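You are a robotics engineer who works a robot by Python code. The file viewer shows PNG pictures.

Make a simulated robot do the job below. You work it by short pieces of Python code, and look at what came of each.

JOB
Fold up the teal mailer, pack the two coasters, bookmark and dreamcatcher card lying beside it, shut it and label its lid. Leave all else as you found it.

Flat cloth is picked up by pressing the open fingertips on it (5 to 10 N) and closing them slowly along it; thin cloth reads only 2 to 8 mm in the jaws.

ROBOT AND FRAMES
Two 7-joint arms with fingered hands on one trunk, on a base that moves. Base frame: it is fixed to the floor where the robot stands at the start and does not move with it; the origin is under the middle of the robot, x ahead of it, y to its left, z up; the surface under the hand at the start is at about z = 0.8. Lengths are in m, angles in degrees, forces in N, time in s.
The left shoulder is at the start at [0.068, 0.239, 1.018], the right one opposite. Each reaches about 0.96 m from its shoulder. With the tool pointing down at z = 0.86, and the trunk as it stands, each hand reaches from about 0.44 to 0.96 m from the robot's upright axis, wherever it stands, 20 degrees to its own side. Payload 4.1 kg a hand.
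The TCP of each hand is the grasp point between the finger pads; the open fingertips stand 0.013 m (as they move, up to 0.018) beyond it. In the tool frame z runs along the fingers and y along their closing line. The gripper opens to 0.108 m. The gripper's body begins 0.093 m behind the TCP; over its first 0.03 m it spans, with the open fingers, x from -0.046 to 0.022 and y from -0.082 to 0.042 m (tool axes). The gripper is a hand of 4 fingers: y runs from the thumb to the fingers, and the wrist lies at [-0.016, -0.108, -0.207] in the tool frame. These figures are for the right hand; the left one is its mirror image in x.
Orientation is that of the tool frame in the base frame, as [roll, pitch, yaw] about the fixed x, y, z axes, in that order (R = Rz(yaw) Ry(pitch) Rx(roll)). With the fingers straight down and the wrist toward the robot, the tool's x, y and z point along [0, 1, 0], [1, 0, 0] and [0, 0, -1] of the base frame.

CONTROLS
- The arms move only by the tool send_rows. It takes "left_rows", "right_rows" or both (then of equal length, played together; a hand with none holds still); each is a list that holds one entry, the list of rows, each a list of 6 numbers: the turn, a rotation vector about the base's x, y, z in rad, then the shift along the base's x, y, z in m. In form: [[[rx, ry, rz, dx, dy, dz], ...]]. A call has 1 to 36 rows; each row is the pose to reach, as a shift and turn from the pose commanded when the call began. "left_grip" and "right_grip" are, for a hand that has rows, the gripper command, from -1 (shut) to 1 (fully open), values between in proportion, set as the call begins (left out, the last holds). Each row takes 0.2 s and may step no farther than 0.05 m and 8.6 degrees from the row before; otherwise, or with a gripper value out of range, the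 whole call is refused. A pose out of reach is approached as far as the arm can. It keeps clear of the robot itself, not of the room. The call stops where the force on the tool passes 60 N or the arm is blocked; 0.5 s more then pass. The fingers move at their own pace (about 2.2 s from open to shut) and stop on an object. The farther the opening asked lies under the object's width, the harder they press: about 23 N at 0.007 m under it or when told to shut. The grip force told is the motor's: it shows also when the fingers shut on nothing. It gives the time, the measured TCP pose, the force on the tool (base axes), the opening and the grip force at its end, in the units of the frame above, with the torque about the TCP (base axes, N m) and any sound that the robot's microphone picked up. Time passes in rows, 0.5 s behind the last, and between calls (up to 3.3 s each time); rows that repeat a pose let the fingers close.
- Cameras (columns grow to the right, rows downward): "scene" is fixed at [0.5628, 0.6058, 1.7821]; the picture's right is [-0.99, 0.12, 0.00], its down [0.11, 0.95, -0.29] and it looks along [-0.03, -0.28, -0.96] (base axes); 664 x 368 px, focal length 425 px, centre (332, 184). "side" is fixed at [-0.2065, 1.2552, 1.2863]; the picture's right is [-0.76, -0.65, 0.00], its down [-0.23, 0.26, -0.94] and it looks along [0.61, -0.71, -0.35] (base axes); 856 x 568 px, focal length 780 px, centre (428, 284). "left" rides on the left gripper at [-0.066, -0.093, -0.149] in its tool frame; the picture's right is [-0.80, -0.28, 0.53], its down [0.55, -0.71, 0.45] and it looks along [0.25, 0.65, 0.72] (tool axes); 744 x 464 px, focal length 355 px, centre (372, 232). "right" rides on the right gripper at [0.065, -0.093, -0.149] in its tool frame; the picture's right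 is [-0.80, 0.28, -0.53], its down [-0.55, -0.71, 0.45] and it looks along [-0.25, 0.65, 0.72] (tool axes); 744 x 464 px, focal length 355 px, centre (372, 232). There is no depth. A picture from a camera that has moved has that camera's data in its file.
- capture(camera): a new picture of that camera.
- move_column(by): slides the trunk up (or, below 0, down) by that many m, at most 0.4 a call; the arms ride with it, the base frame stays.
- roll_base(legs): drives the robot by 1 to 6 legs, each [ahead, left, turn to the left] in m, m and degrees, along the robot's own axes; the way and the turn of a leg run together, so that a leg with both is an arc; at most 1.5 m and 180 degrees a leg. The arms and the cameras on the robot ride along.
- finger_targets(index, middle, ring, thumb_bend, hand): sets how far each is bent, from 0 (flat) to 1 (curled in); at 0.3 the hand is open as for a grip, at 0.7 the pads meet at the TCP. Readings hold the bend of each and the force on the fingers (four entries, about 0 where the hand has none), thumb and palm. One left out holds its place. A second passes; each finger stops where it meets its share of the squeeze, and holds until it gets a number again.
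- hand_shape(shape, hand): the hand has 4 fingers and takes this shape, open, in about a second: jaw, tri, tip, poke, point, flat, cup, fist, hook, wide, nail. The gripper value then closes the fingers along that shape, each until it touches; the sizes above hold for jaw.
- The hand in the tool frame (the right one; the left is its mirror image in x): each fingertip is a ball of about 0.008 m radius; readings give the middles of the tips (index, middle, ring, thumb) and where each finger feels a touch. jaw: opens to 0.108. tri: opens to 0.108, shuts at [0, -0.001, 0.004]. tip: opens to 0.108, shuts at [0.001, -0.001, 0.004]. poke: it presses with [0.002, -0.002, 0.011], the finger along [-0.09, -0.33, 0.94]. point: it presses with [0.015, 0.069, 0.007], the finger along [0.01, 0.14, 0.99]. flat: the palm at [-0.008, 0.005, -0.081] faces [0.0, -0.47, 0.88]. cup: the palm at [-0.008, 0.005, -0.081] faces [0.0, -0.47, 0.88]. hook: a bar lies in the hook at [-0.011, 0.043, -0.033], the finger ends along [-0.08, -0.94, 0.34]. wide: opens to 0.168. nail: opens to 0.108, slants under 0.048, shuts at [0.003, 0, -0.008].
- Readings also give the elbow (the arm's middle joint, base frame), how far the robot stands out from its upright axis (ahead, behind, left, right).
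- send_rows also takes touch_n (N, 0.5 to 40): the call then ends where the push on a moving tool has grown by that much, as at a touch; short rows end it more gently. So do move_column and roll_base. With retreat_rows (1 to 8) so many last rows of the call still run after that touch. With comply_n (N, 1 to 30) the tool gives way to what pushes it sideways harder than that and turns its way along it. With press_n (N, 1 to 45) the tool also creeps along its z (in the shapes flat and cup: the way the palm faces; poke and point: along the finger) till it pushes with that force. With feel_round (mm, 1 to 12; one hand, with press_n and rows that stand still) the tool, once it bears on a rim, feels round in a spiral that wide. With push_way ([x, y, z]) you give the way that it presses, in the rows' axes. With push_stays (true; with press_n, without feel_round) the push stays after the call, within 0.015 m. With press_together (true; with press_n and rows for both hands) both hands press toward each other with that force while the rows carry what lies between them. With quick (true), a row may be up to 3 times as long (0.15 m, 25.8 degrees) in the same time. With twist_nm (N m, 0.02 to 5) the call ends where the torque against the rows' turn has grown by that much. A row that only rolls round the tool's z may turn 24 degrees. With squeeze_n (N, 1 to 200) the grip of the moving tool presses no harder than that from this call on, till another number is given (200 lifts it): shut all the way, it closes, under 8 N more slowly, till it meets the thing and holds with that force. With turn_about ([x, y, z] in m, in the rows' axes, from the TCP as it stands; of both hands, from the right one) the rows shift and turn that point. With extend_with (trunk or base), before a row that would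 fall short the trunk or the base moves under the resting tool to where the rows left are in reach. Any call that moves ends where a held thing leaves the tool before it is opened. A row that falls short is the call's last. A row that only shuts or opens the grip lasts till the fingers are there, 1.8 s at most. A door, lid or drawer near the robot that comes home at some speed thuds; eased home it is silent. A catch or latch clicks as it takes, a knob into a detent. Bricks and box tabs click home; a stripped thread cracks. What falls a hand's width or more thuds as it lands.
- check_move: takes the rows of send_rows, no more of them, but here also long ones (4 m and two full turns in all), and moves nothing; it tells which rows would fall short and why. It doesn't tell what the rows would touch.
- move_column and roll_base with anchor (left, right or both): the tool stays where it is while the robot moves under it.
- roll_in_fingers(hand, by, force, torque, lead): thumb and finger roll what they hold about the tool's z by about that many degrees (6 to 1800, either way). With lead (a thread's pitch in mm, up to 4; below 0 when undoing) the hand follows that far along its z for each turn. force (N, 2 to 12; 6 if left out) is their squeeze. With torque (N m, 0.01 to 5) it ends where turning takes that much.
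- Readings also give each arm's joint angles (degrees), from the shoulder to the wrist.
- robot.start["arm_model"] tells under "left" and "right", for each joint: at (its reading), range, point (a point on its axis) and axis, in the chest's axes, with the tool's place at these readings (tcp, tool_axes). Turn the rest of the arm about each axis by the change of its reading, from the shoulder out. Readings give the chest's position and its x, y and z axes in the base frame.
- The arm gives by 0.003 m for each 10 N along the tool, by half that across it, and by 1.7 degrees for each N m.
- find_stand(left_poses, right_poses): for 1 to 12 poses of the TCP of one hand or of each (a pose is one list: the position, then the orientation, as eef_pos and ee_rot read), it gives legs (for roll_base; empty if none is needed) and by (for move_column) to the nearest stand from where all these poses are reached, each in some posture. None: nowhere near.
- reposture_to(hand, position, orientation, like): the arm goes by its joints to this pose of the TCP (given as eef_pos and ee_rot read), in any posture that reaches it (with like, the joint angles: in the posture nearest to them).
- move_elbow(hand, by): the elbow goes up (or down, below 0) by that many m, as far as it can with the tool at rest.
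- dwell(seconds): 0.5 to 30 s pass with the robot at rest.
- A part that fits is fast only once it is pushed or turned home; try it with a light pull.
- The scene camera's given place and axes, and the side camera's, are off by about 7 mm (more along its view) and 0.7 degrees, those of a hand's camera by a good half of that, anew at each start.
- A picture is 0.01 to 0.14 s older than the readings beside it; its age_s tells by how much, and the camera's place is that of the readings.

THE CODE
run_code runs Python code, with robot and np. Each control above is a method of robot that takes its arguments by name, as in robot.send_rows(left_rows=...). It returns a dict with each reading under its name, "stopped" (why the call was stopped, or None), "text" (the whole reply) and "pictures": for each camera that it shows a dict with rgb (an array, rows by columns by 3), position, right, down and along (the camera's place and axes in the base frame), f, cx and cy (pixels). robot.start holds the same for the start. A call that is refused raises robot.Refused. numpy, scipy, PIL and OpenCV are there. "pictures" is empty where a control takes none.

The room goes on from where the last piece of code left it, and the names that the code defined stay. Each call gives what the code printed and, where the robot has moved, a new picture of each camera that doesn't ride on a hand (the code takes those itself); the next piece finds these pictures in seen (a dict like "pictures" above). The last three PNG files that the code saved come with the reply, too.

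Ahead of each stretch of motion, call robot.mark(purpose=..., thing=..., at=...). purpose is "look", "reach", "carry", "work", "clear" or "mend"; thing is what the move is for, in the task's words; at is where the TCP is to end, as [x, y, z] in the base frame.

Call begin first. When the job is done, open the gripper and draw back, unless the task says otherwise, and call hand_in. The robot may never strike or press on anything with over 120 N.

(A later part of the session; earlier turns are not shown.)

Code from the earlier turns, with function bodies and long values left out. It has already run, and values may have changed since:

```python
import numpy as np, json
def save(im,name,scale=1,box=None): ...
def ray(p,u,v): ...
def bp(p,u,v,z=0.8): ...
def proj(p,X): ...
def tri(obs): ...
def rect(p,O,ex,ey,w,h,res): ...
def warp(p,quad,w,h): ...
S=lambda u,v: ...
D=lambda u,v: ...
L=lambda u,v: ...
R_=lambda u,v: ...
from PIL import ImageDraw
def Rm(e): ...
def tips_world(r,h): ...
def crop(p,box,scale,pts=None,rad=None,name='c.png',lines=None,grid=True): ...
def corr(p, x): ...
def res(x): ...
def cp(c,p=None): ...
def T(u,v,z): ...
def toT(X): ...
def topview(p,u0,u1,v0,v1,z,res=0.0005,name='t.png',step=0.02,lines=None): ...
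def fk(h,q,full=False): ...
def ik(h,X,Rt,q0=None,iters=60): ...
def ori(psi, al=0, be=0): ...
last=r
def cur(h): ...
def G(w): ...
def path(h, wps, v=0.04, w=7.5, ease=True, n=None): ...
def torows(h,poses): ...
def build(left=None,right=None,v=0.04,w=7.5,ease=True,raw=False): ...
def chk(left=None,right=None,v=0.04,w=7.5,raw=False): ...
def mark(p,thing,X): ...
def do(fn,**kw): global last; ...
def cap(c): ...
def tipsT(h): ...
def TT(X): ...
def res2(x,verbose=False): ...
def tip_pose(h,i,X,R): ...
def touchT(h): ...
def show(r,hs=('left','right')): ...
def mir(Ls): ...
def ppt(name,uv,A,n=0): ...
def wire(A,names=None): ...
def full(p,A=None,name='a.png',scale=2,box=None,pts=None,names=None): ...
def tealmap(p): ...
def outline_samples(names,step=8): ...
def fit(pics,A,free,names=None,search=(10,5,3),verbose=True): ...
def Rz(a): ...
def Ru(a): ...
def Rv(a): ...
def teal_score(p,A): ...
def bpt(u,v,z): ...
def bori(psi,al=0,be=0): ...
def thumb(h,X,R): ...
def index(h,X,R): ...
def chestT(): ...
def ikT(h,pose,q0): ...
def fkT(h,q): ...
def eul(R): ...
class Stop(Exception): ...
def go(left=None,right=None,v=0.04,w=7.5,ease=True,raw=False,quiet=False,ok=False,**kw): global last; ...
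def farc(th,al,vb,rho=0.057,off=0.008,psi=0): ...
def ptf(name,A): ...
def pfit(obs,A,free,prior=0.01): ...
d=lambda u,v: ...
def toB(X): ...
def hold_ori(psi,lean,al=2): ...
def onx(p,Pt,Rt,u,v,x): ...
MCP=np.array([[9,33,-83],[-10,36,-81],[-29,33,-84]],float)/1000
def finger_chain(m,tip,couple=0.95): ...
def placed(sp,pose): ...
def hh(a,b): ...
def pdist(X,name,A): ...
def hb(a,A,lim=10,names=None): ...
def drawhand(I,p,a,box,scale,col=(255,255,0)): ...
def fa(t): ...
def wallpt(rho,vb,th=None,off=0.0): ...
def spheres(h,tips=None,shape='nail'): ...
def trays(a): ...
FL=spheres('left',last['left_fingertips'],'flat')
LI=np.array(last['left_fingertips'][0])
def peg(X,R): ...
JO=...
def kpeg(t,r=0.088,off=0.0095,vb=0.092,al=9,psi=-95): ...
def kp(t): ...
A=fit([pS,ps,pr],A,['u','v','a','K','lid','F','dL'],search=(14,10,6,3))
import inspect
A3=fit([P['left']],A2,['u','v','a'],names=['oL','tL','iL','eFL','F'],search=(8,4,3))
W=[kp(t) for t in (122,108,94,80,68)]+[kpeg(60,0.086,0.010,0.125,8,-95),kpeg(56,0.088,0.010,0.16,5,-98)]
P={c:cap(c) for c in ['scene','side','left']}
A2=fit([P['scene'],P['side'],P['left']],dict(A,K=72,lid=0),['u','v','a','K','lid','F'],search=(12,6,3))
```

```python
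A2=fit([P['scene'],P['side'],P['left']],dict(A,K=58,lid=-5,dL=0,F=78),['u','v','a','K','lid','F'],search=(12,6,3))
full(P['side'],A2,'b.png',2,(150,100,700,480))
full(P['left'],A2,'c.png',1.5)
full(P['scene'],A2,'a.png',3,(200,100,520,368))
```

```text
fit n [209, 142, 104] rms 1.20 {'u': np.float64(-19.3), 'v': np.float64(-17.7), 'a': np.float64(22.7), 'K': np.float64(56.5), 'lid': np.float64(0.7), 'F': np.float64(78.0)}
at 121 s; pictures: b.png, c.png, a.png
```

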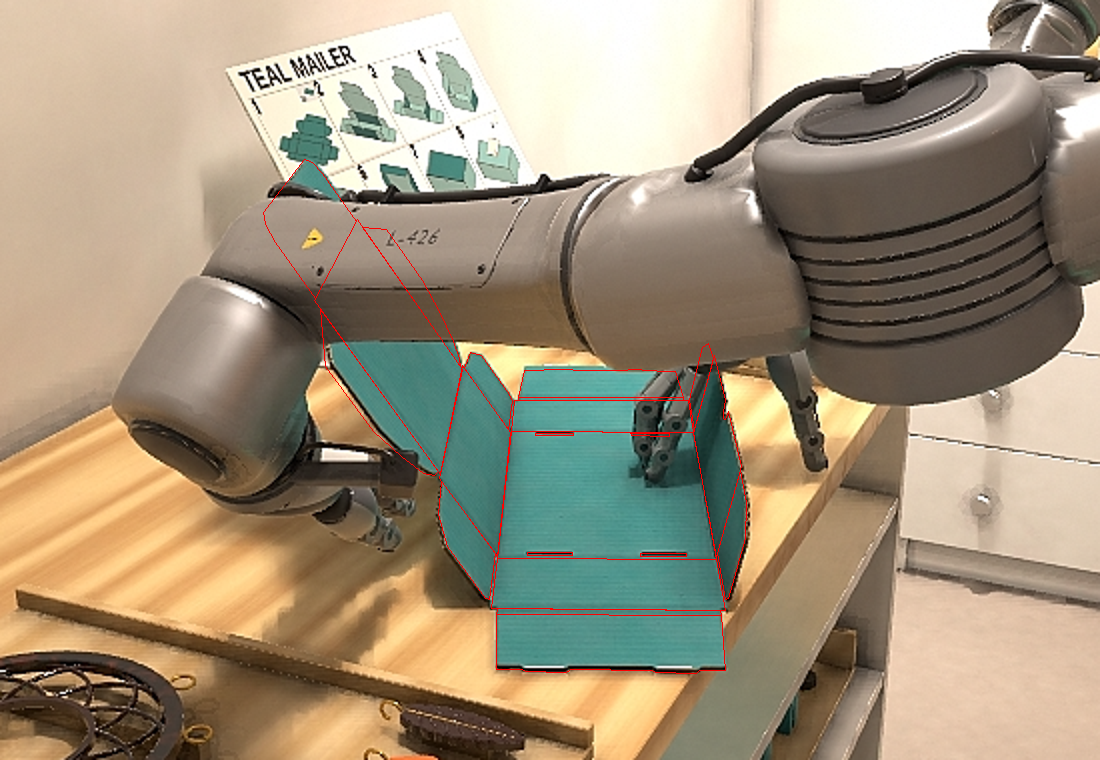

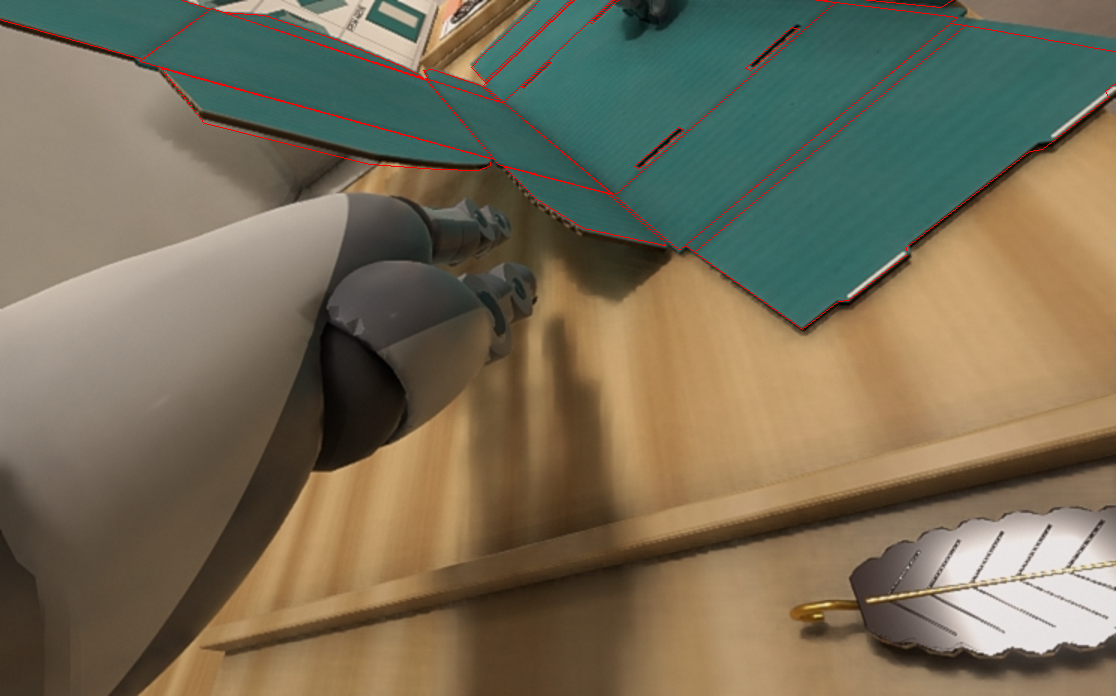

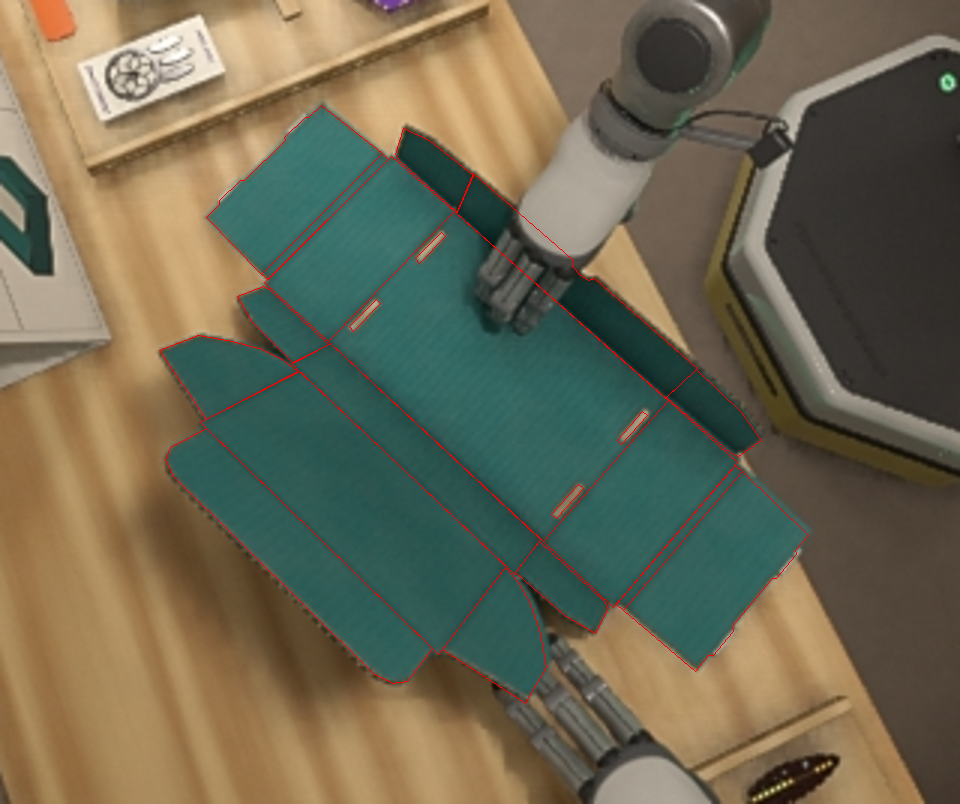

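```python
A.update(A2);A['dL']=0
mark('reach','teal mailer: left back ear',cur('left')[0])
do('finger_targets',hand='left',middle=1.0,ring=1.0)
print(last['left_fingertips'],last['left_bend'])
print([j['range'] for j in robot.start['arm_model']['left']['joints']] if 'joints' in robot.start['arm_model']['left'] else robot.start['arm_model']['left'].keys())
P={c:cap(c) for c in ['scene','side','left']}
PG=spheres('left',last['left_fingertips'],'flat')
pl=placed(PG,cur('left'))
def drawsp(p,pls,box,scale,name,A=None):
    I=crop(p,box,scale,None,None,None,None if A is None else wire(A));d=ImageDraw.Draw(I)
    for pl in pls:
        for X,r in zip(pl[0],pl[1]):
            Xw=TT(X);dep=(Xw-p['position'])@p['along']
            if dep<0.03: continue
            uv=(proj(p,Xw)-box[:2])*scale;rr=r*p['f']/dep*scale
            d.ellipse([uv[0]-rr,uv[1]-rr,uv[0]+rr,uv[1]+rr],outline=(255,255,0))
    I.save(name)
drawsp(P['side'],[pl],(200,250,450,420),4,'a.png')
full(P['left'],None,'c.png',1.5)
```

```text
t 121.8 stopped: None
  left T [ 26.5 282.7 831.2] rot [175.1, 0.1, 31.4] F [0.1 0.3 1. ] w 0.0332 ff [0.0, 0.1, 0.0, 0.0, 0.0, 0.1] q [59.0, 43.2, -59.6, 51.3, 116.4, -60.6, -73.3]
  right T [-102.7  -73.9  815.4] rot [179.7, 0.5, 131.7] F [-1.8 -3.9 31.6] w 0.1049 ff [0.0, 30.9, 0.0, 0.1, 0.1, 0.0] q [69.6, 44.0, -105.9, 105.4, 18.4, -45.3, 91.4]
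     touch T [None, [-40.1, -55.4, 802.1], None, None]
  >> right_still pressing with: 30
[[-0.0115, 0.102, -0.0228], [0.0118, 0.0748, 0.0057], [0.0369, 0.0641, 0.0035], [-0.0136, 0.0544, -0.0299]] [0.01, 0.23, 0.26, 0.31]
dict_keys(['at', 'range', 'point', 'axis', 'slides', 'tcp', 'tool_axes'])
at 122 s; pictures: scene, side, a.png, c.png
```

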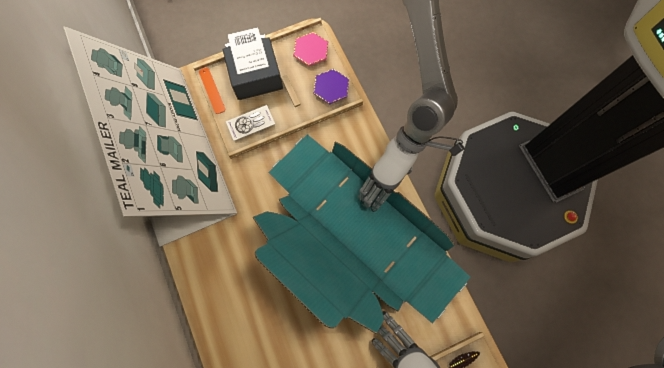

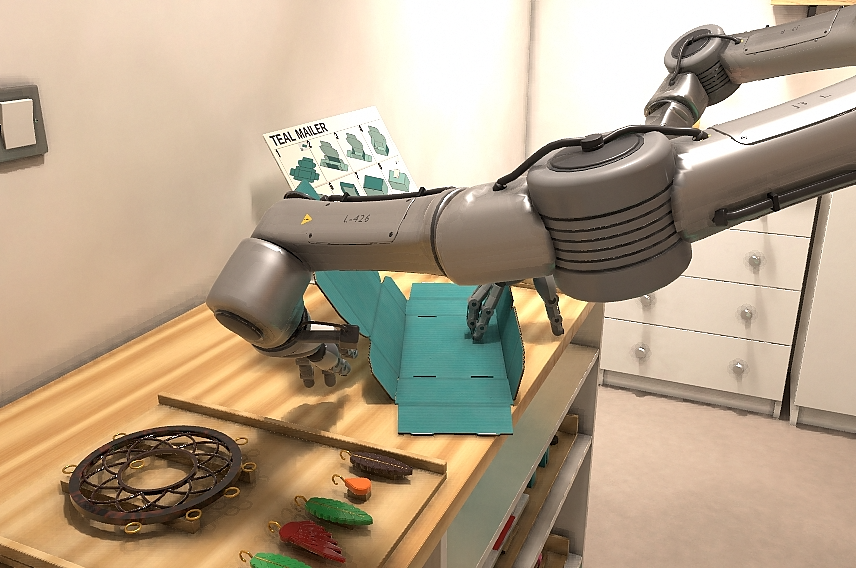

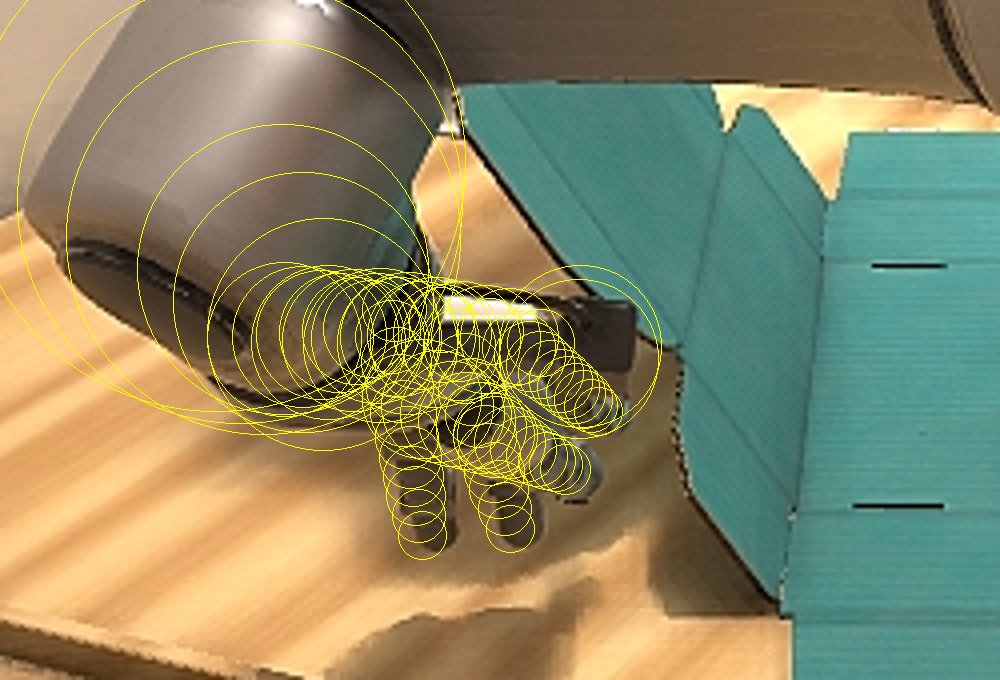

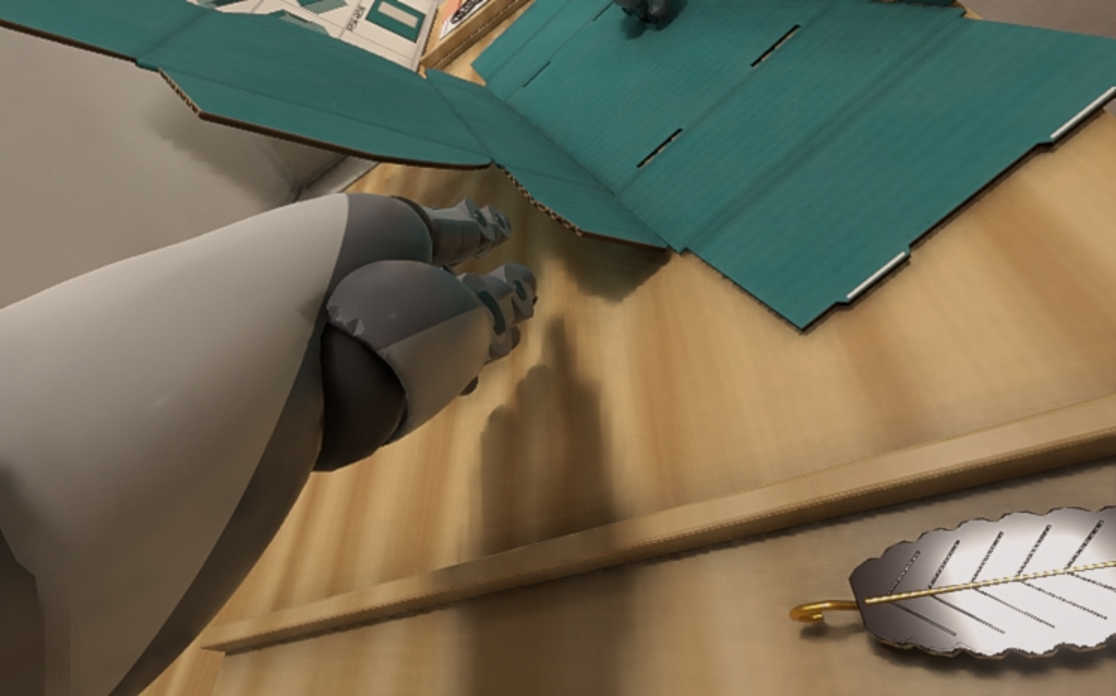

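```python
r=robot.capture(camera='side');print(r.keys());print(r['text'][:1500])
print(robot.start['arm_model']['left']['range'])
crop(cp('side',r['pictures']['side']),(200,250,450,420),4,name='a.png')
```

```text
dict_keys(['stopped', 'text', 'taken', 'pictures'])
taken
[[-66.0, 170.0], [-23.0, 147.0], [-147.0, 147.0], [2.0, 144.0], [-164.0, 164.0], [-115.0, 115.0], [-172.0, 172.0]]
at 122 s; pictures: a.png
```

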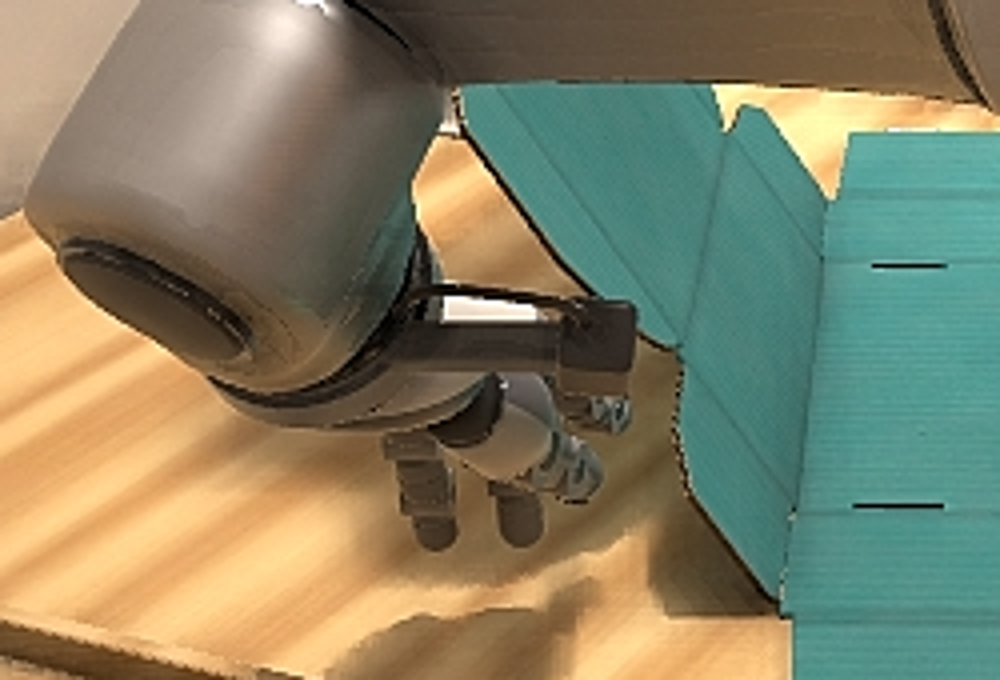

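```python
do('dwell',seconds=1.5)
print(last['left_fingertips'],last['left_bend'])
```

```text
t 123.3 stopped: None
  left T [ 26.6 282.8 831.2] rot [175.0, 0.1, 31.4] F [ 0.3 -0.2  0.2] w 0.0332 ff [0.1, 0.0, 0.0, 0.0, 0.0, 0.1] q [59.0, 43.2, -59.6, 51.3, 116.4, -60.6, -73.3]
  right T [-102.9  -73.8  815. ] rot [179.8, 0.5, 131.7] F [-0.9 -2.9 30.6] w 0.1049 ff [0.1, 29.9, 0.1, 0.0, 0.0, 0.0] q [69.7, 44.0, -105.9, 105.4, 18.6, -45.2, 91.3]
     touch T [None, [-40.7, -55.6, 803.6], None, None]
  >> right_still pressing with: 30
[[-0.0115, 0.102, -0.0228], [0.0114, 0.0042, -0.0015], [0.0289, -0.0045, 0.0001], [-0.0136, 0.0544, -0.0299]] [0.0, 0.72, 0.73, 0.31]
at 123 s; pictures: scene, side
```

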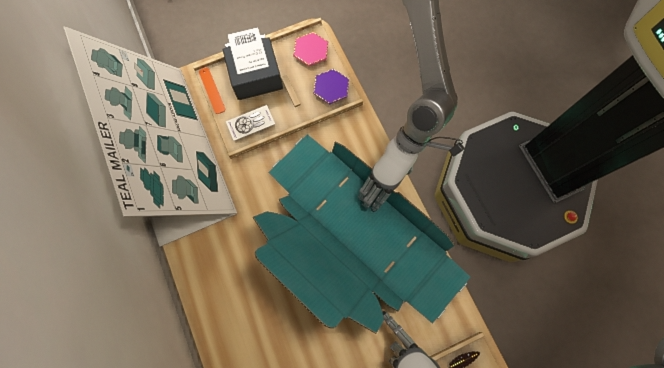

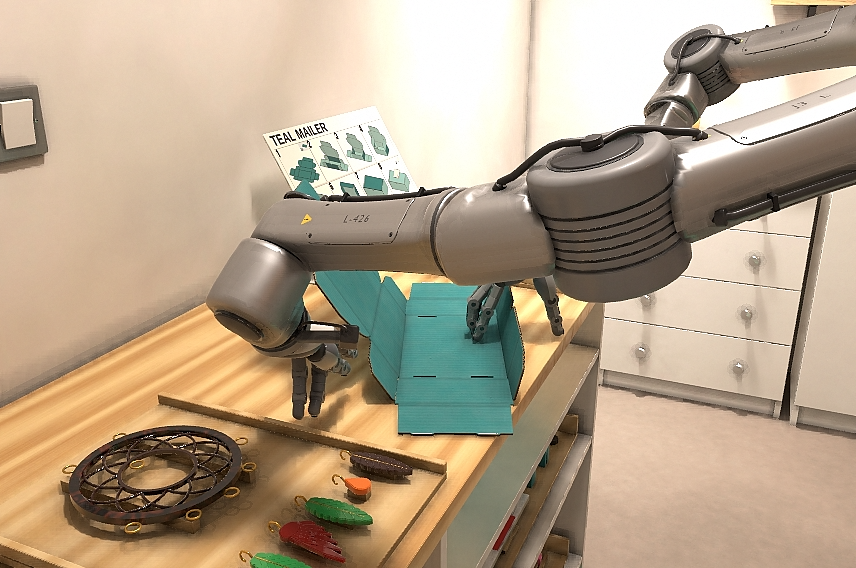

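```python
LI=np.array([-0.0115,0.102,-0.0228])
PG=spheres('left',[[-0.0115,0.102,-0.0228],[0.0114,-0.035,-0.025],[0.026,-0.04,-0.028],[-0.0136,0.0544,-0.0299]],'flat')
def eel(p): return p if p<33 else 33+0.27*(p-33)
def earpose(h,ear,phi,r,s,psi,al,n=-9,A0=None,be=0):
    A0=A0 or A;wl=ear[1];sg=1 if wl=='K' else -1;sv=1 if ear[2]=='L' else -1
    F=0.00085*eel(max(phi,0))/(s/1000);dK=F*r/1000*np.cos(np.radians(phi))/0.003
    A_=dict(A0);A_[wl]=A0[wl]+dK;A_[ear]=phi
    X=ppt(ear,(sg*(74+r),sv*(110.5+s)),A_,n);R=bori(psi,al,be)
    LIh=LI*np.array([1 if h=='left' else -1,1,1])
    return (X-R@LIh,R),A_
def ekl(phi): return earpose('left','eKL',phi,np.interp(phi,[0,60,150],[42,32,27]),np.interp(phi,[0,60,150],[48,52,54]),np.interp(phi,[0,150],[-97,-72]),np.interp(phi,[0,90,150],[-12,-10,-14]))
q=last['left_joint angles']
for phi in (-8,10,30,50,70,90,110,125,140,150):
    ps,A_=ekl(phi);pl=placed(PG,ps);res=ikT('left',ps,q)
    print(phi,(toB(ps[0]+ps[1]@LI)*1000).round(),round(A_['K']),hb(pl,A_,lim=12),trays(pl),hh(pl,placed(JO,cur('right'))),res if phi in(-8,150) else '')
```

```text
-8 [110. 157. 827.] 57 {'eKL': (-9, 'i2')} {} (206, 'i3', 'i2') (array([ 56.37283474,  41.83004996, -57.30445281,  64.29796013,
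        89.79831296, -64.97898096, -50.13124586]), np.float64(3.320778987260616e-16), np.float64(50.021019039921654), array([ 0.39352159,  0.41835865, -0.12459071]))
10 [ 95. 160. 835.] 59 {'eKL': (-5, 'i2')} {} (199, 'i3', 'i2') 
30 [ 76. 158. 842.] 62 {'eKL': (0, 'i2')} {} (187, 'i3', 'i2') 
50 [ 61. 150. 847.] 61 {'eKL': (1, 'i3')} {} (172, 'i3', 'i2') 
70 [ 51. 137. 852.] 59 {'eKL': (1, 'i3')} {} (156, 'i3', 'i2') 
90 [ 47. 120. 855.] 57 {'eKL': (1, 'i3')} {} (139, 'i3', 'i2') 
110 [ 49. 101. 856.] 54 {'eKL': (1, 'i3')} {} (126, 'i3', 'i2') 
125 [ 53.  87. 854.] 52 {'eKL': (1, 'i3')} {} (118, 'i3', 'i2') 
140 [ 60.  75. 849.] 50 {'eKL': (1, 'i3')} {} (114, 'i3', 'i2') 
150 [ 66.  68. 844.] 49 {'eKL': (1, 'i3')} {} (114, 'i3', 'i2') (array([ 60.12609228,  45.19986262, -73.20190443,  90.83305414,
        69.19211342, -54.54623989,  10.05430498]), np.float64(4.069809566709902e-16), np.float64(53.1669458563933), array([ 0.39571563,  0.42975662, -0.10181924]))
at 123 s; pictures: none, as the robot has not moved
```

```python
def ekl(phi): return earpose('left','eKL',phi,np.interp(phi,[0,60,150],[42,32,27]),np.interp(phi,[0,60,150],[50,52,54]),np.interp(phi,[0,40,150],[-108,-97,-72]),np.interp(phi,[0,90,150],[-10,-10,-14]))
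pre=peg(bpt(0.122,0.162,0.845),bori(-105,-10))
for w_ in (pre,ekl(-6)[0]): print(hb(placed(PG,w_),A,lim=12),trays(placed(PG,w_)))
W=[pre]+[ekl(p)[0] for p in (-4,15,35,55,75,95,115,132,147)]
mark('work','teal mailer: left back ear',W[-1][0])
go(left=W,v=0.016)
print(last['left_fingertips'],last['left_bend'])
P={c:cap(c) for c in ['scene','side','left']}
A_=ekl(147)[1]
full(P['left'],A_,'c.png',1.5)
full(P['scene'],A_,'a.png',3,(200,100,520,368))
```

```text
{'eKL': (8, 'i3')} {}
{'eKL': (0, 'i2')} {}
t 127.7 stopped: None
  left T [-45.9 158.9 846.8] rot [-166.1, -0.1, 56.8] F [-0.9  0.4  0.7] w 0.0338 ff [0.5, 0.0, 0.1, 0.0, 0.1, 0.0] q [65.2, 47.5, -81.4, 92.8, 71.7, -49.0, 12.7]
     touch T [[19.8, 66.3, 845.3], None, None, None]
  right T [-102.8  -73.9  815.1] rot [179.7, 0.4, 131.6] F [-0.6 -3.9 29.5] w 0.1049 ff [0.0, 29.4, 0.0, 0.0, 0.0, 0.0] q [69.9, 44.0, -105.9, 105.6, 18.8, -45.4, 91.3]
     touch T [None, [-40.6, -55.2, 803.3], None, None]
  >> right_still pressing with: 30
[[-0.0134, 0.1023, -0.0245], [0.0108, -0.0079, -0.0625], [0.0257, -0.0191, -0.0595], [-0.0136, 0.0544, -0.0299]] [0.0, 1.0, 0.96, 0.31]
at 128 s; pictures: scene, side, c.png, a.png
```

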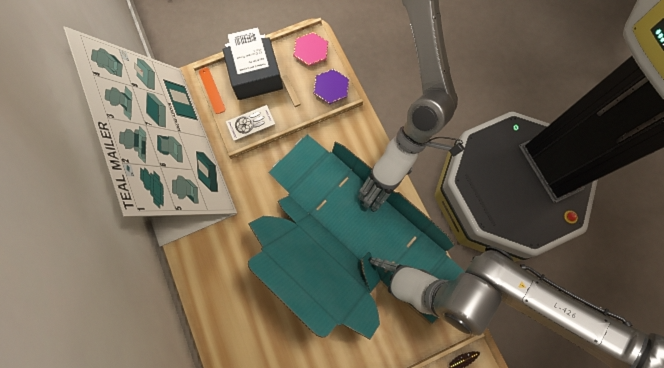

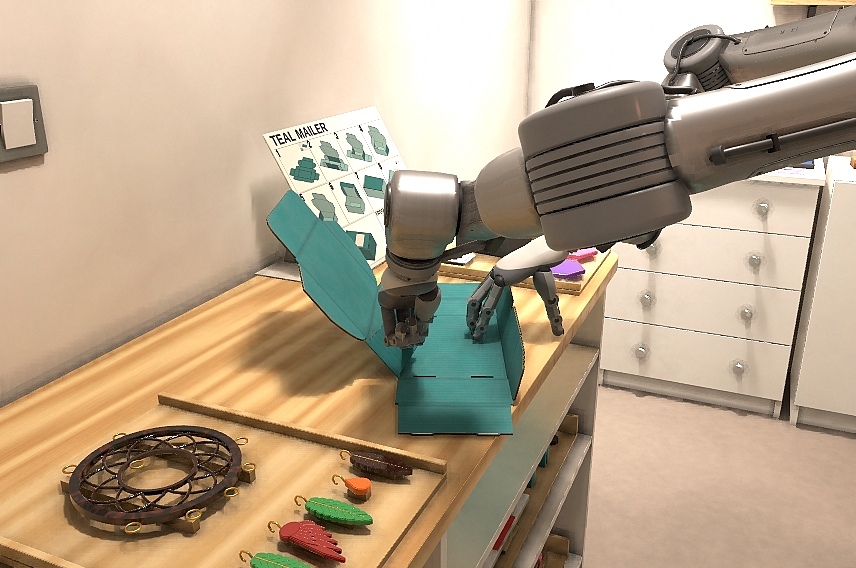

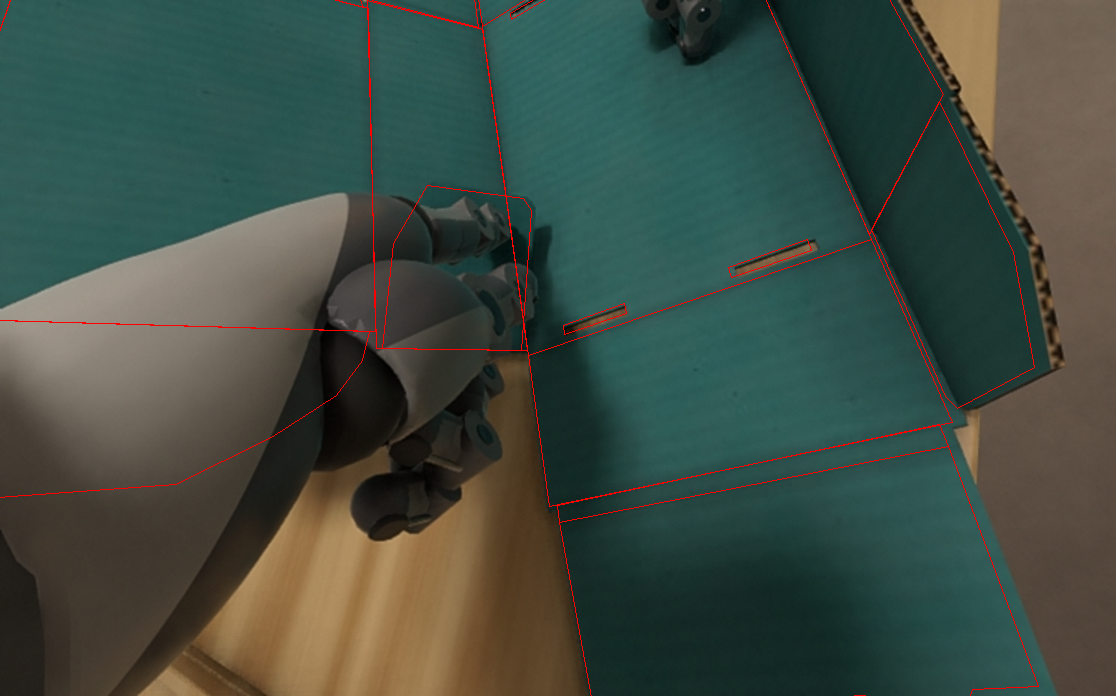

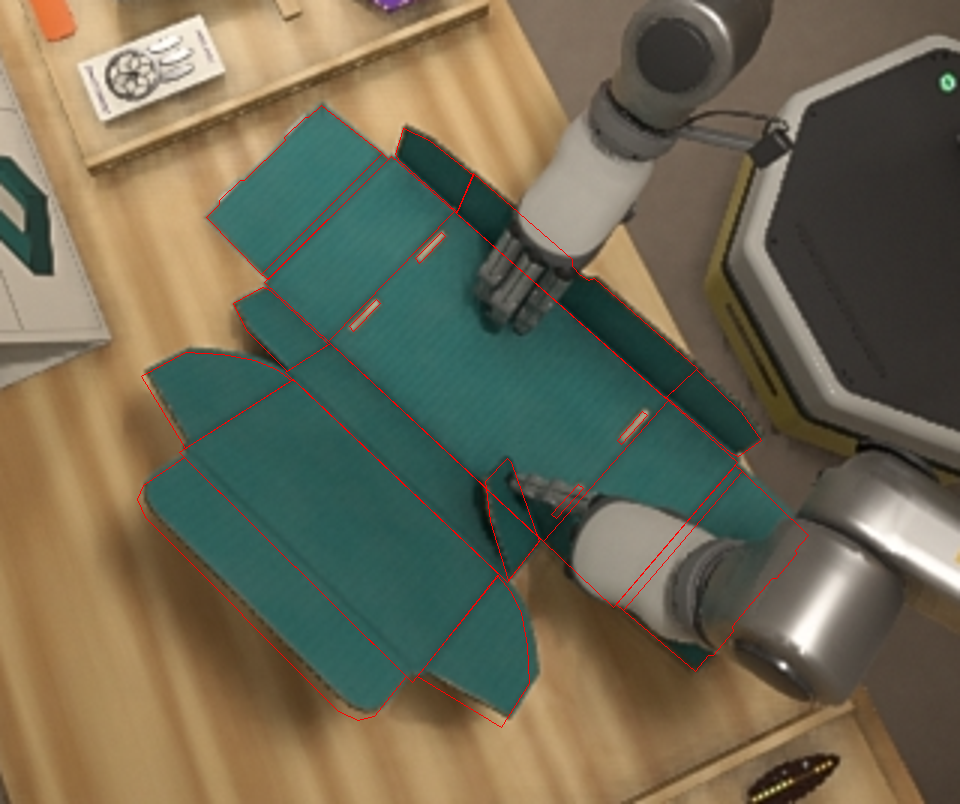

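```python
PG=spheres('left',last['left_fingertips'],'flat');LI=np.array([-0.0125,0.102,-0.0235])
def efl(phi): return earpose('left','eFL',phi,np.interp(phi,[0,60,150],[38,32,28]),np.interp(phi,[0,60,150],[52,53,54]),np.interp(phi,[0,60,150],[-72,-75,-84]),np.interp(phi,[0,90,150],[-10,-10,-12]))
A['eKL']=80
back=[peg(bpt(0.045,0.095,0.853),bori(-76,-12)),peg(bpt(0.015,0.145,0.858),bori(-76,-10)),peg(bpt(-0.045,0.192,0.853),bori(-74,-10)),peg(bpt(-0.085,0.198,0.845),bori(-72,-10)),peg(bpt(-0.102,0.182,0.840),bori(-72,-10))]
for w_ in back: print(hb(placed(PG,w_),A,lim=12),trays(placed(PG,w_)))
q=last['left_joint angles']
for phi in (-6,15,35,55,75,95,115,132,145):
    ps,A_=efl(phi);pl=placed(PG,ps);res=ikT('left',ps,q)
    print(phi,(toB(ps[0]+ps[1]@LI)*1000).round(),round(A_['F']),hb(pl,A_,lim=12),trays(pl),hh(pl,placed(JO,cur('right'))),res[0].round(),round(res[2]))
chk(left=back+[efl(p)[0] for p in (-4,15,35,55,75,95,115,132,145)],v=0.02)
```

```text
{'eKL': (1, 'i2')} {}
{} {}
{} {}
{'eFL': (9, 'i3')} {}
{'eFL': (11, 'i3')} {}
-6 [-96. 161. 835.] 78 {'eFL': (-3, 'i2')} {} (161, 'i3', 'i1') [ 42.  62. -73. 126.  43. -54.  32.] 18
15 [-75. 163. 838.] 81 {'eFL': (1, 'i3')} {} (158, 'i3', 'i2') [ 43.  62. -72. 123.  47. -52.  27.] 21
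35 [-56. 159. 838.] 83 {'eFL': (1, 'i3')} {} (151, 'i3', 'i2') [ 44.  61. -71. 120.  51. -51.  23.] 24
55 [-41. 148. 839.] 82 {'eFL': (0, 'i3')} {} (140, 'i3', 'i2') [ 46.  60. -71. 117.  54. -51.  19.] 27
75 [-31. 133. 840.] 80 {'eFL': (0, 'i3')} {} (125, 'i3', 'i2') [ 48.  57. -71. 113.  58. -51.  16.] 31
95 [-28. 115. 843.] 77 {'eFL': (0, 'i3')} {} (107, 'i3', 'i2') [ 50.  55. -71. 111.  60. -52.  13.] 33
115 [-32.  96. 844.] 74 {'eFL': (0, 'i3')} {} (88, 'i3', 'i2') [ 52.  53. -71. 109.  62. -53.  11.] 35
132 [-39.  81. 843.] 72 {'eFL': (0, 'i3')} {} (73, 'i3', 'i2') [ 53.  51. -72. 108.  62. -54.  10.] 36
145 [-47.  71. 840.] 70 {'eFL': (0, 'i3')} {} (63, 'i3', 'i2') [ 54.  49. -72. 108.  62. -55.  10.] 36
rows [22]
every row is in reach
left fingertips at the last pose, as now bent (base frame): [[0.368, 0.452, 0.841], [0.313, 0.539, 0.901], [0.315, 0.557, 0.901], [0.335, 0.483, 0.857]]
at 128 s; pictures: scene, side
```

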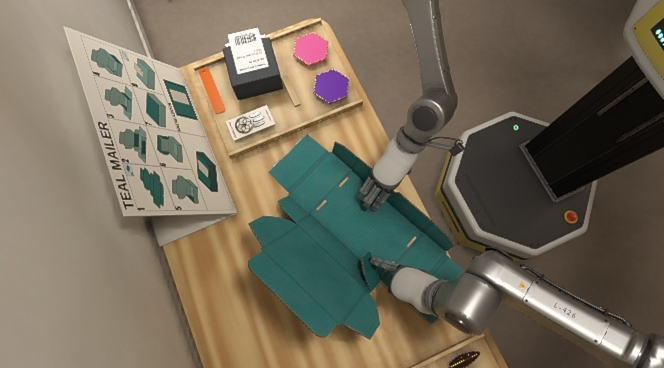

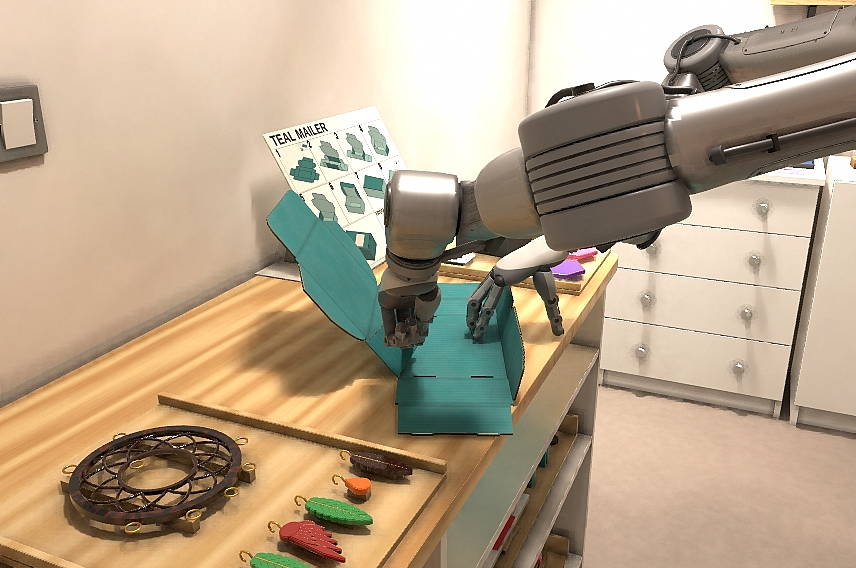

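```python
mark('reach','teal mailer: left front ear',back[-1][0])
go(left=back,v=0.028,quiet=True)
W=[efl(p)[0] for p in (-4,15,35,55,75,95,115,132,146)]
mark('work','teal mailer: left front ear',W[-1][0])
go(left=W,v=0.018)
P={c:cap(c) for c in ['scene','side','left']}
A_=efl(146)[1]
full(P['left'],A_,'c.png',1.5)
full(P['scene'],A_,'a.png',3,(200,100,520,368))
full(P['side'],A_,'b.png',3,(300,220,600,460))
```

```text
t 132.9 stopped: None
  left T [-130.8  125.4  837.9] rot [-168.1, -0.3, 46.0] F [0.4 0.3 0. ] w 0.034 ff [0.5, 0.0, 0.0, 0.0, 0.0, 0.1] q [61.6, 51.1, -83.5, 108.7, 62.4, -47.5, 15.9]
     touch T [[-90.8, 17.6, 837.9], None, None, None]
  right T [-102.6  -72.3  815. ] rot [179.7, 0.5, 131.7] F [-1.2 -3.7 31.2] w 0.1046 ff [0.1, 30.8, 0.0, 0.0, 0.1, 0.1] q [69.6, 43.9, -105.8, 105.3, 18.5, -45.2, 91.3]
     touch T [None, [-40.2, -53.5, 803.4], None, None]
  >> right_still pressing with: 30
at 133 s; pictures: scene, side, c.png, a.png, b.png
```

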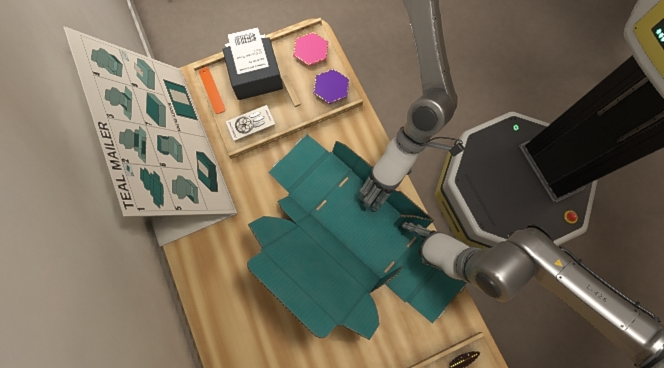

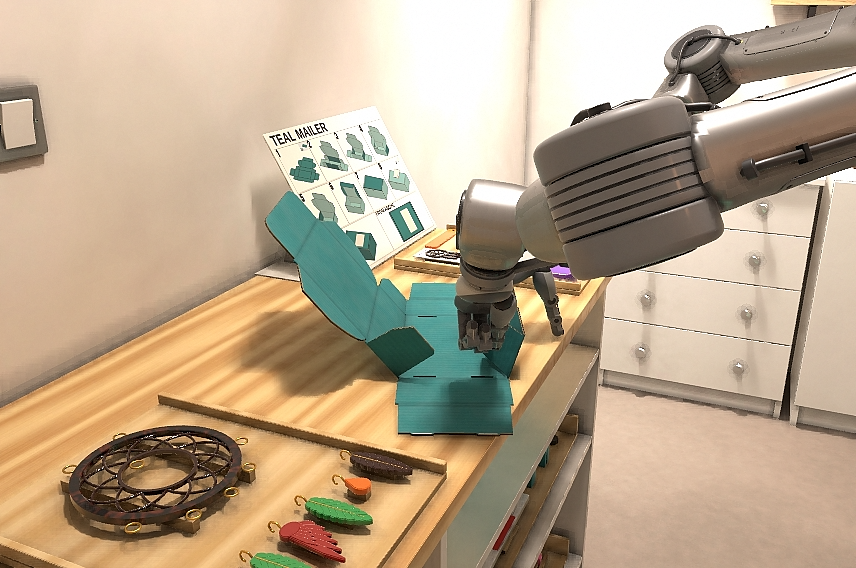

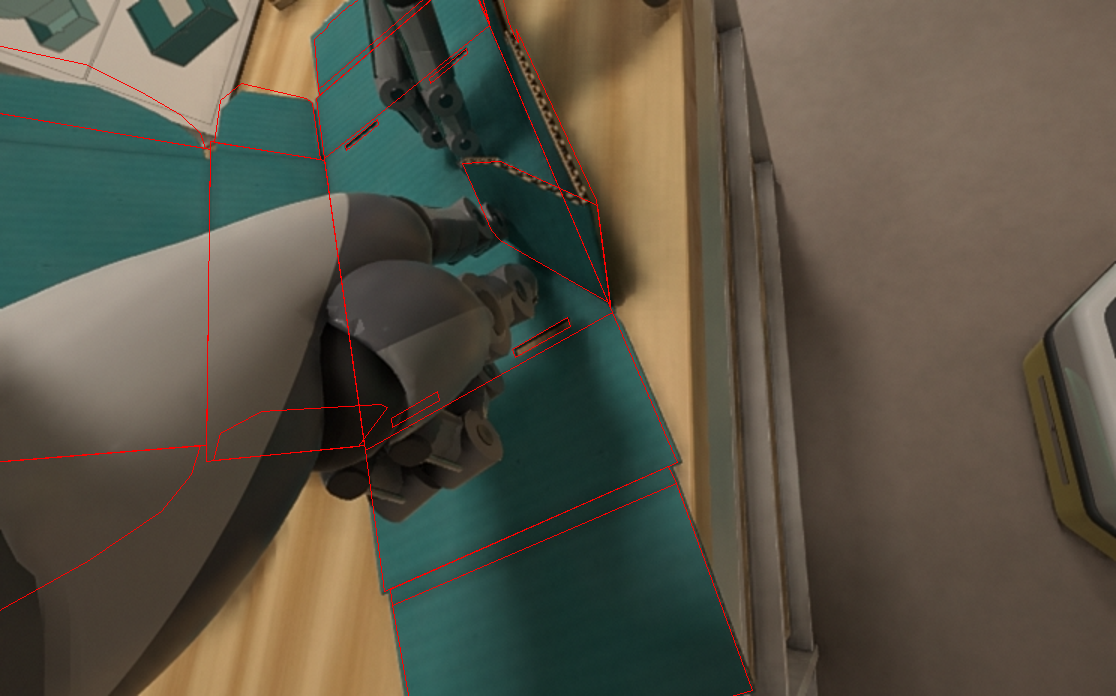

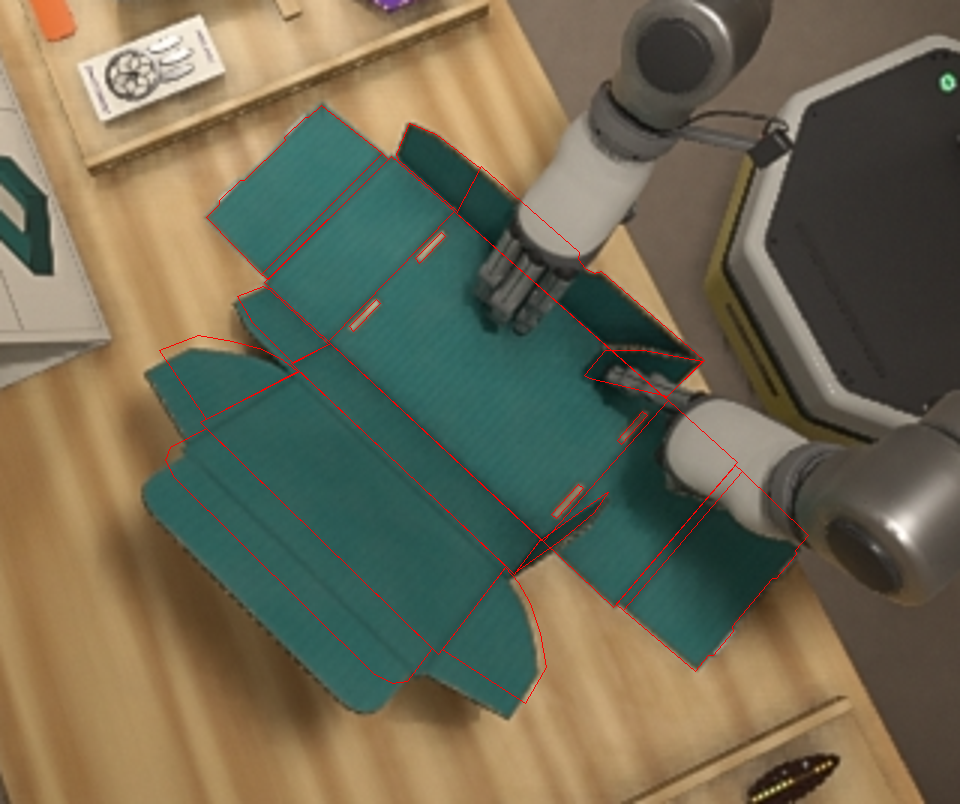

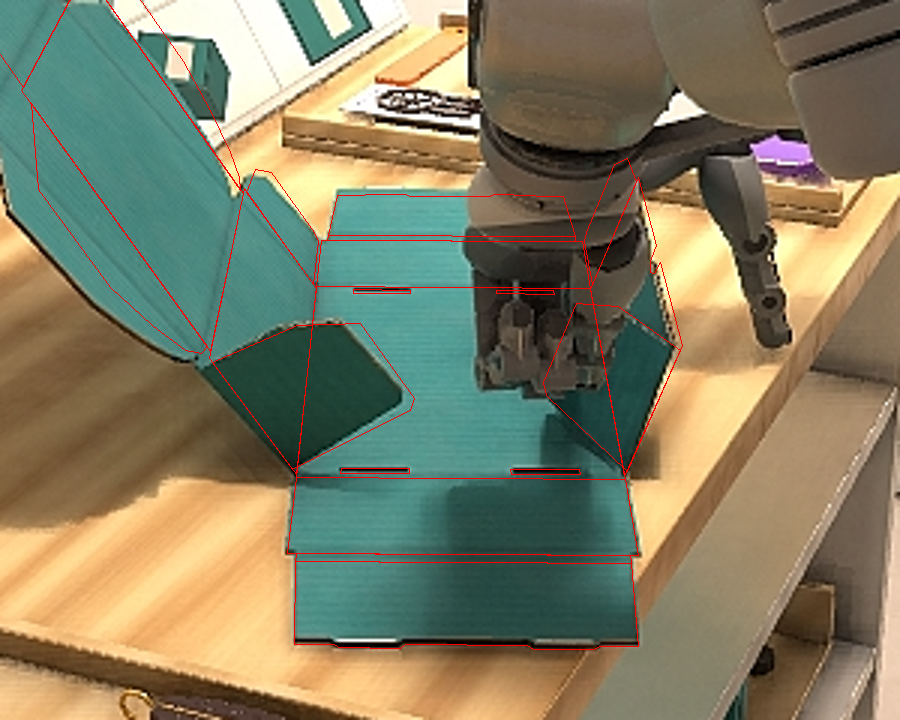

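```python
A2=fit([P['scene'],P['side']],dict(A,K=51,lid=0,eKL=75,F=70,eFL=146),['u','v','a','K','lid','eKL','F'],search=(6,4,3))
A.update({k:A2[k] for k in ('u','v','a','K','lid','eKL')})
def eargrip(A_,r=25,s=48,gam=27,ear='eKL'):
    X=ppt(ear,(74+r,110.5+s),A_);hd=(ppt(ear,(74+r+1,110.5+s),A_)-X)*1000;e=(ppt(ear,(74+r,110.5+s+1),A_)-X)*1000;n=(ppt(ear,(74+r,110.5+s),A_,1)-X)*1000
    z=-hd*np.cos(np.radians(gam))-e*np.sin(np.radians(gam));y=n;x=np.cross(y,z)
    return X+0.002*y,np.c_[x,y,z]
JL=spheres('left',[[-0.009,0.008,0.004],[0.01,0.008,0.004],[0.028,0.008,0],[-0.001,-0.009,0.003]],'jaw')
ql=last['left_joint angles'];qr=last['right_joint angles']
def ikp(h,ps,q):
    r=ikT(h,ps,q);return r[0].round(),round(float(r[1]),3),round(r[2])
for K,phi in ((A['K'],95),(70,100),(91,105)):
    A_=dict(A,K=K,eKL=phi,eFL=75,F=74);ps=eargrip(A_);print(K,(toB(ps[0])*1000).round(),eul(ps[1]),hb(placed(JL,ps),A_,lim=12),ikp('left',ps,ql),hh(placed(JL,ps),placed(JO,cur('right'))))
Asave=dict(A)
A.update(u=-0.115,v=0.0,a=0,K=91,eKL=105,eFL=75,F=74)
print('target');ps=eargrip(A);print(ikp('left',ps,ql))
PGR=spheres('right',np.array(last['left_fingertips'])*[-1,1,1],'flat');LIR=LI*[-1,1,1]
def pegR(X,R): return (np.asarray(X,float)-R@LIR,R)
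for nm,ps in (('Fpinch',(bpt(-0.085,-0.026,0.845),bori(0,-5))),('fe',pegR(bpt(-0.096,-0.161,0.835),bori(72,-10))),('be',pegR(bpt(0.09,-0.161,0.838),bori(98,-10))),('be2',pegR(bpt(0.035,-0.07,0.835),bori(58,-10))),
  ('under',(bpt(-0.062,-0.235,0.79)-bori(20,50)@np.array([-0.01,0.062,0.004]),bori(20,50))),('under45',(bpt(-0.062,-0.235,0.79)-bori(45,45)@np.array([-0.01,0.062,0.004]),bori(45,45))),('roll',(bpt(0,-0.15,0.9),bori(90,25))),('pinch',(bpt(0,-0.11,0.83),bori(90,-5)))):
    print(nm,ikp('right',ps,qr),ikp('right',ps,np.array(ql)*[1,1,1,1,1,1,1]))
A.update(Asave)
print(robot.start['arm_model']['right']['range'],qr)
```

```text
fit n [221, 193] rms 1.03 {'u': np.float64(-19.2), 'v': np.float64(-18.2), 'a': np.float64(22.9), 'K': np.float64(51.3), 'lid': np.float64(-0.4), 'eKL': np.float64(88.0), 'F': np.float64(74.4)}
51.34552319585447 [ 52. 104. 850.] [-176.8149632910972, 11.530608309246434, 44.25904037942116] {'eKL': (-1, 't3')} (array([ 58.,  34., -57.,  71.,  89., -59., -23.]), 0.0, 56) (112, 'i2', 'i2')
70 [ 38. 100. 841.] [-176.56752604129133, -7.267332955403059, 48.686572707449244] {'eKL': (-1, 't3')} (array([ 56.,  39., -70.,  91.,  57., -47.,   5.]), 0.0, 53) (90, 'i1', 'i1')
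91 [ 28.  96. 825.] [179.7069763357355, -27.96562204837118, 54.84847613180337] {'base': (8, 'i3'), 'K': (11, 'r3'), 'eKL': (-1, 't3'), 'eFL': (10, 't1'), 'table': (10, 'i3')} (array([ 47.,  36., -72.,  96.,  15., -53.,  25.]), 0.0, 48) (56, 'palm', 'i1')
target
(array([ 44.,  46., -72., 107.,  26., -39.,   2.]), 0.0, 37)
Fpinch (array([ 56.,  34., -87., 120.,  24., -88., 101.]), 0.0, 24) (array([ 53.,  34., -84., 120.,  23., -90.,  99.]), 0.0, 24)
fe (array([ 55.,  73., -88., 123.,  68., -36.,  -6.]), 0.0, 21) (array([ 42.,  71., -70., 123.,  69., -46., -11.]), 0.0, 21)
be (array([ 66.,  36., -87.,  29., -50.,  71.,  75.]), 0.0, 27) (array([ 60.,  37., -57.,  55.,  97., -76., -77.]), 0.0, 39)
be2 (array([ 58.,  54., -82., 107.,  63., -44.,  13.]), 0.0, 37) (array([ 51.,  52., -71., 107.,  62., -52.,   9.]), 0.0, 37)
under (array([ 18.,  56., -80.,  88., -94., -55., 153.]), 0.0, 19) (array([-19.,  14., -14.,  93., -27.,  19.,  35.]), 0.0, 37)
under45 (array([ -9.,  29., -13.,  81., -48.,  42.,  65.]), 0.0, 52) (array([ -2.,  51., -45.,  93.,  14.,  26.,  20.]), 0.0, 51)
roll (array([ 55.,  56., -82.,  77., -22.,  48.,  74.]), 0.0, 65) (array([ 34.,  42., -28.,  93., 106., -69., -61.]), 0.0, 46)
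pinch (array([  73.,   45., -102.,   75.,  -48.,   37.,  106.]), 0.0, 45) (array([ 55.,  44., -68.,  96.,  86., -55., -36.]), 0.0, 48)
[[-66.0, 170.0], [-23.0, 147.0], [-147.0, 147.0], [2.0, 144.0], [-164.0, 164.0], [-115.0, 115.0], [-172.0, 172.0]] [69.6, 43.9, -105.8, 105.3, 18.5, -45.2, 91.3]
at 133 s; pictures: none, as the robot has not moved
```

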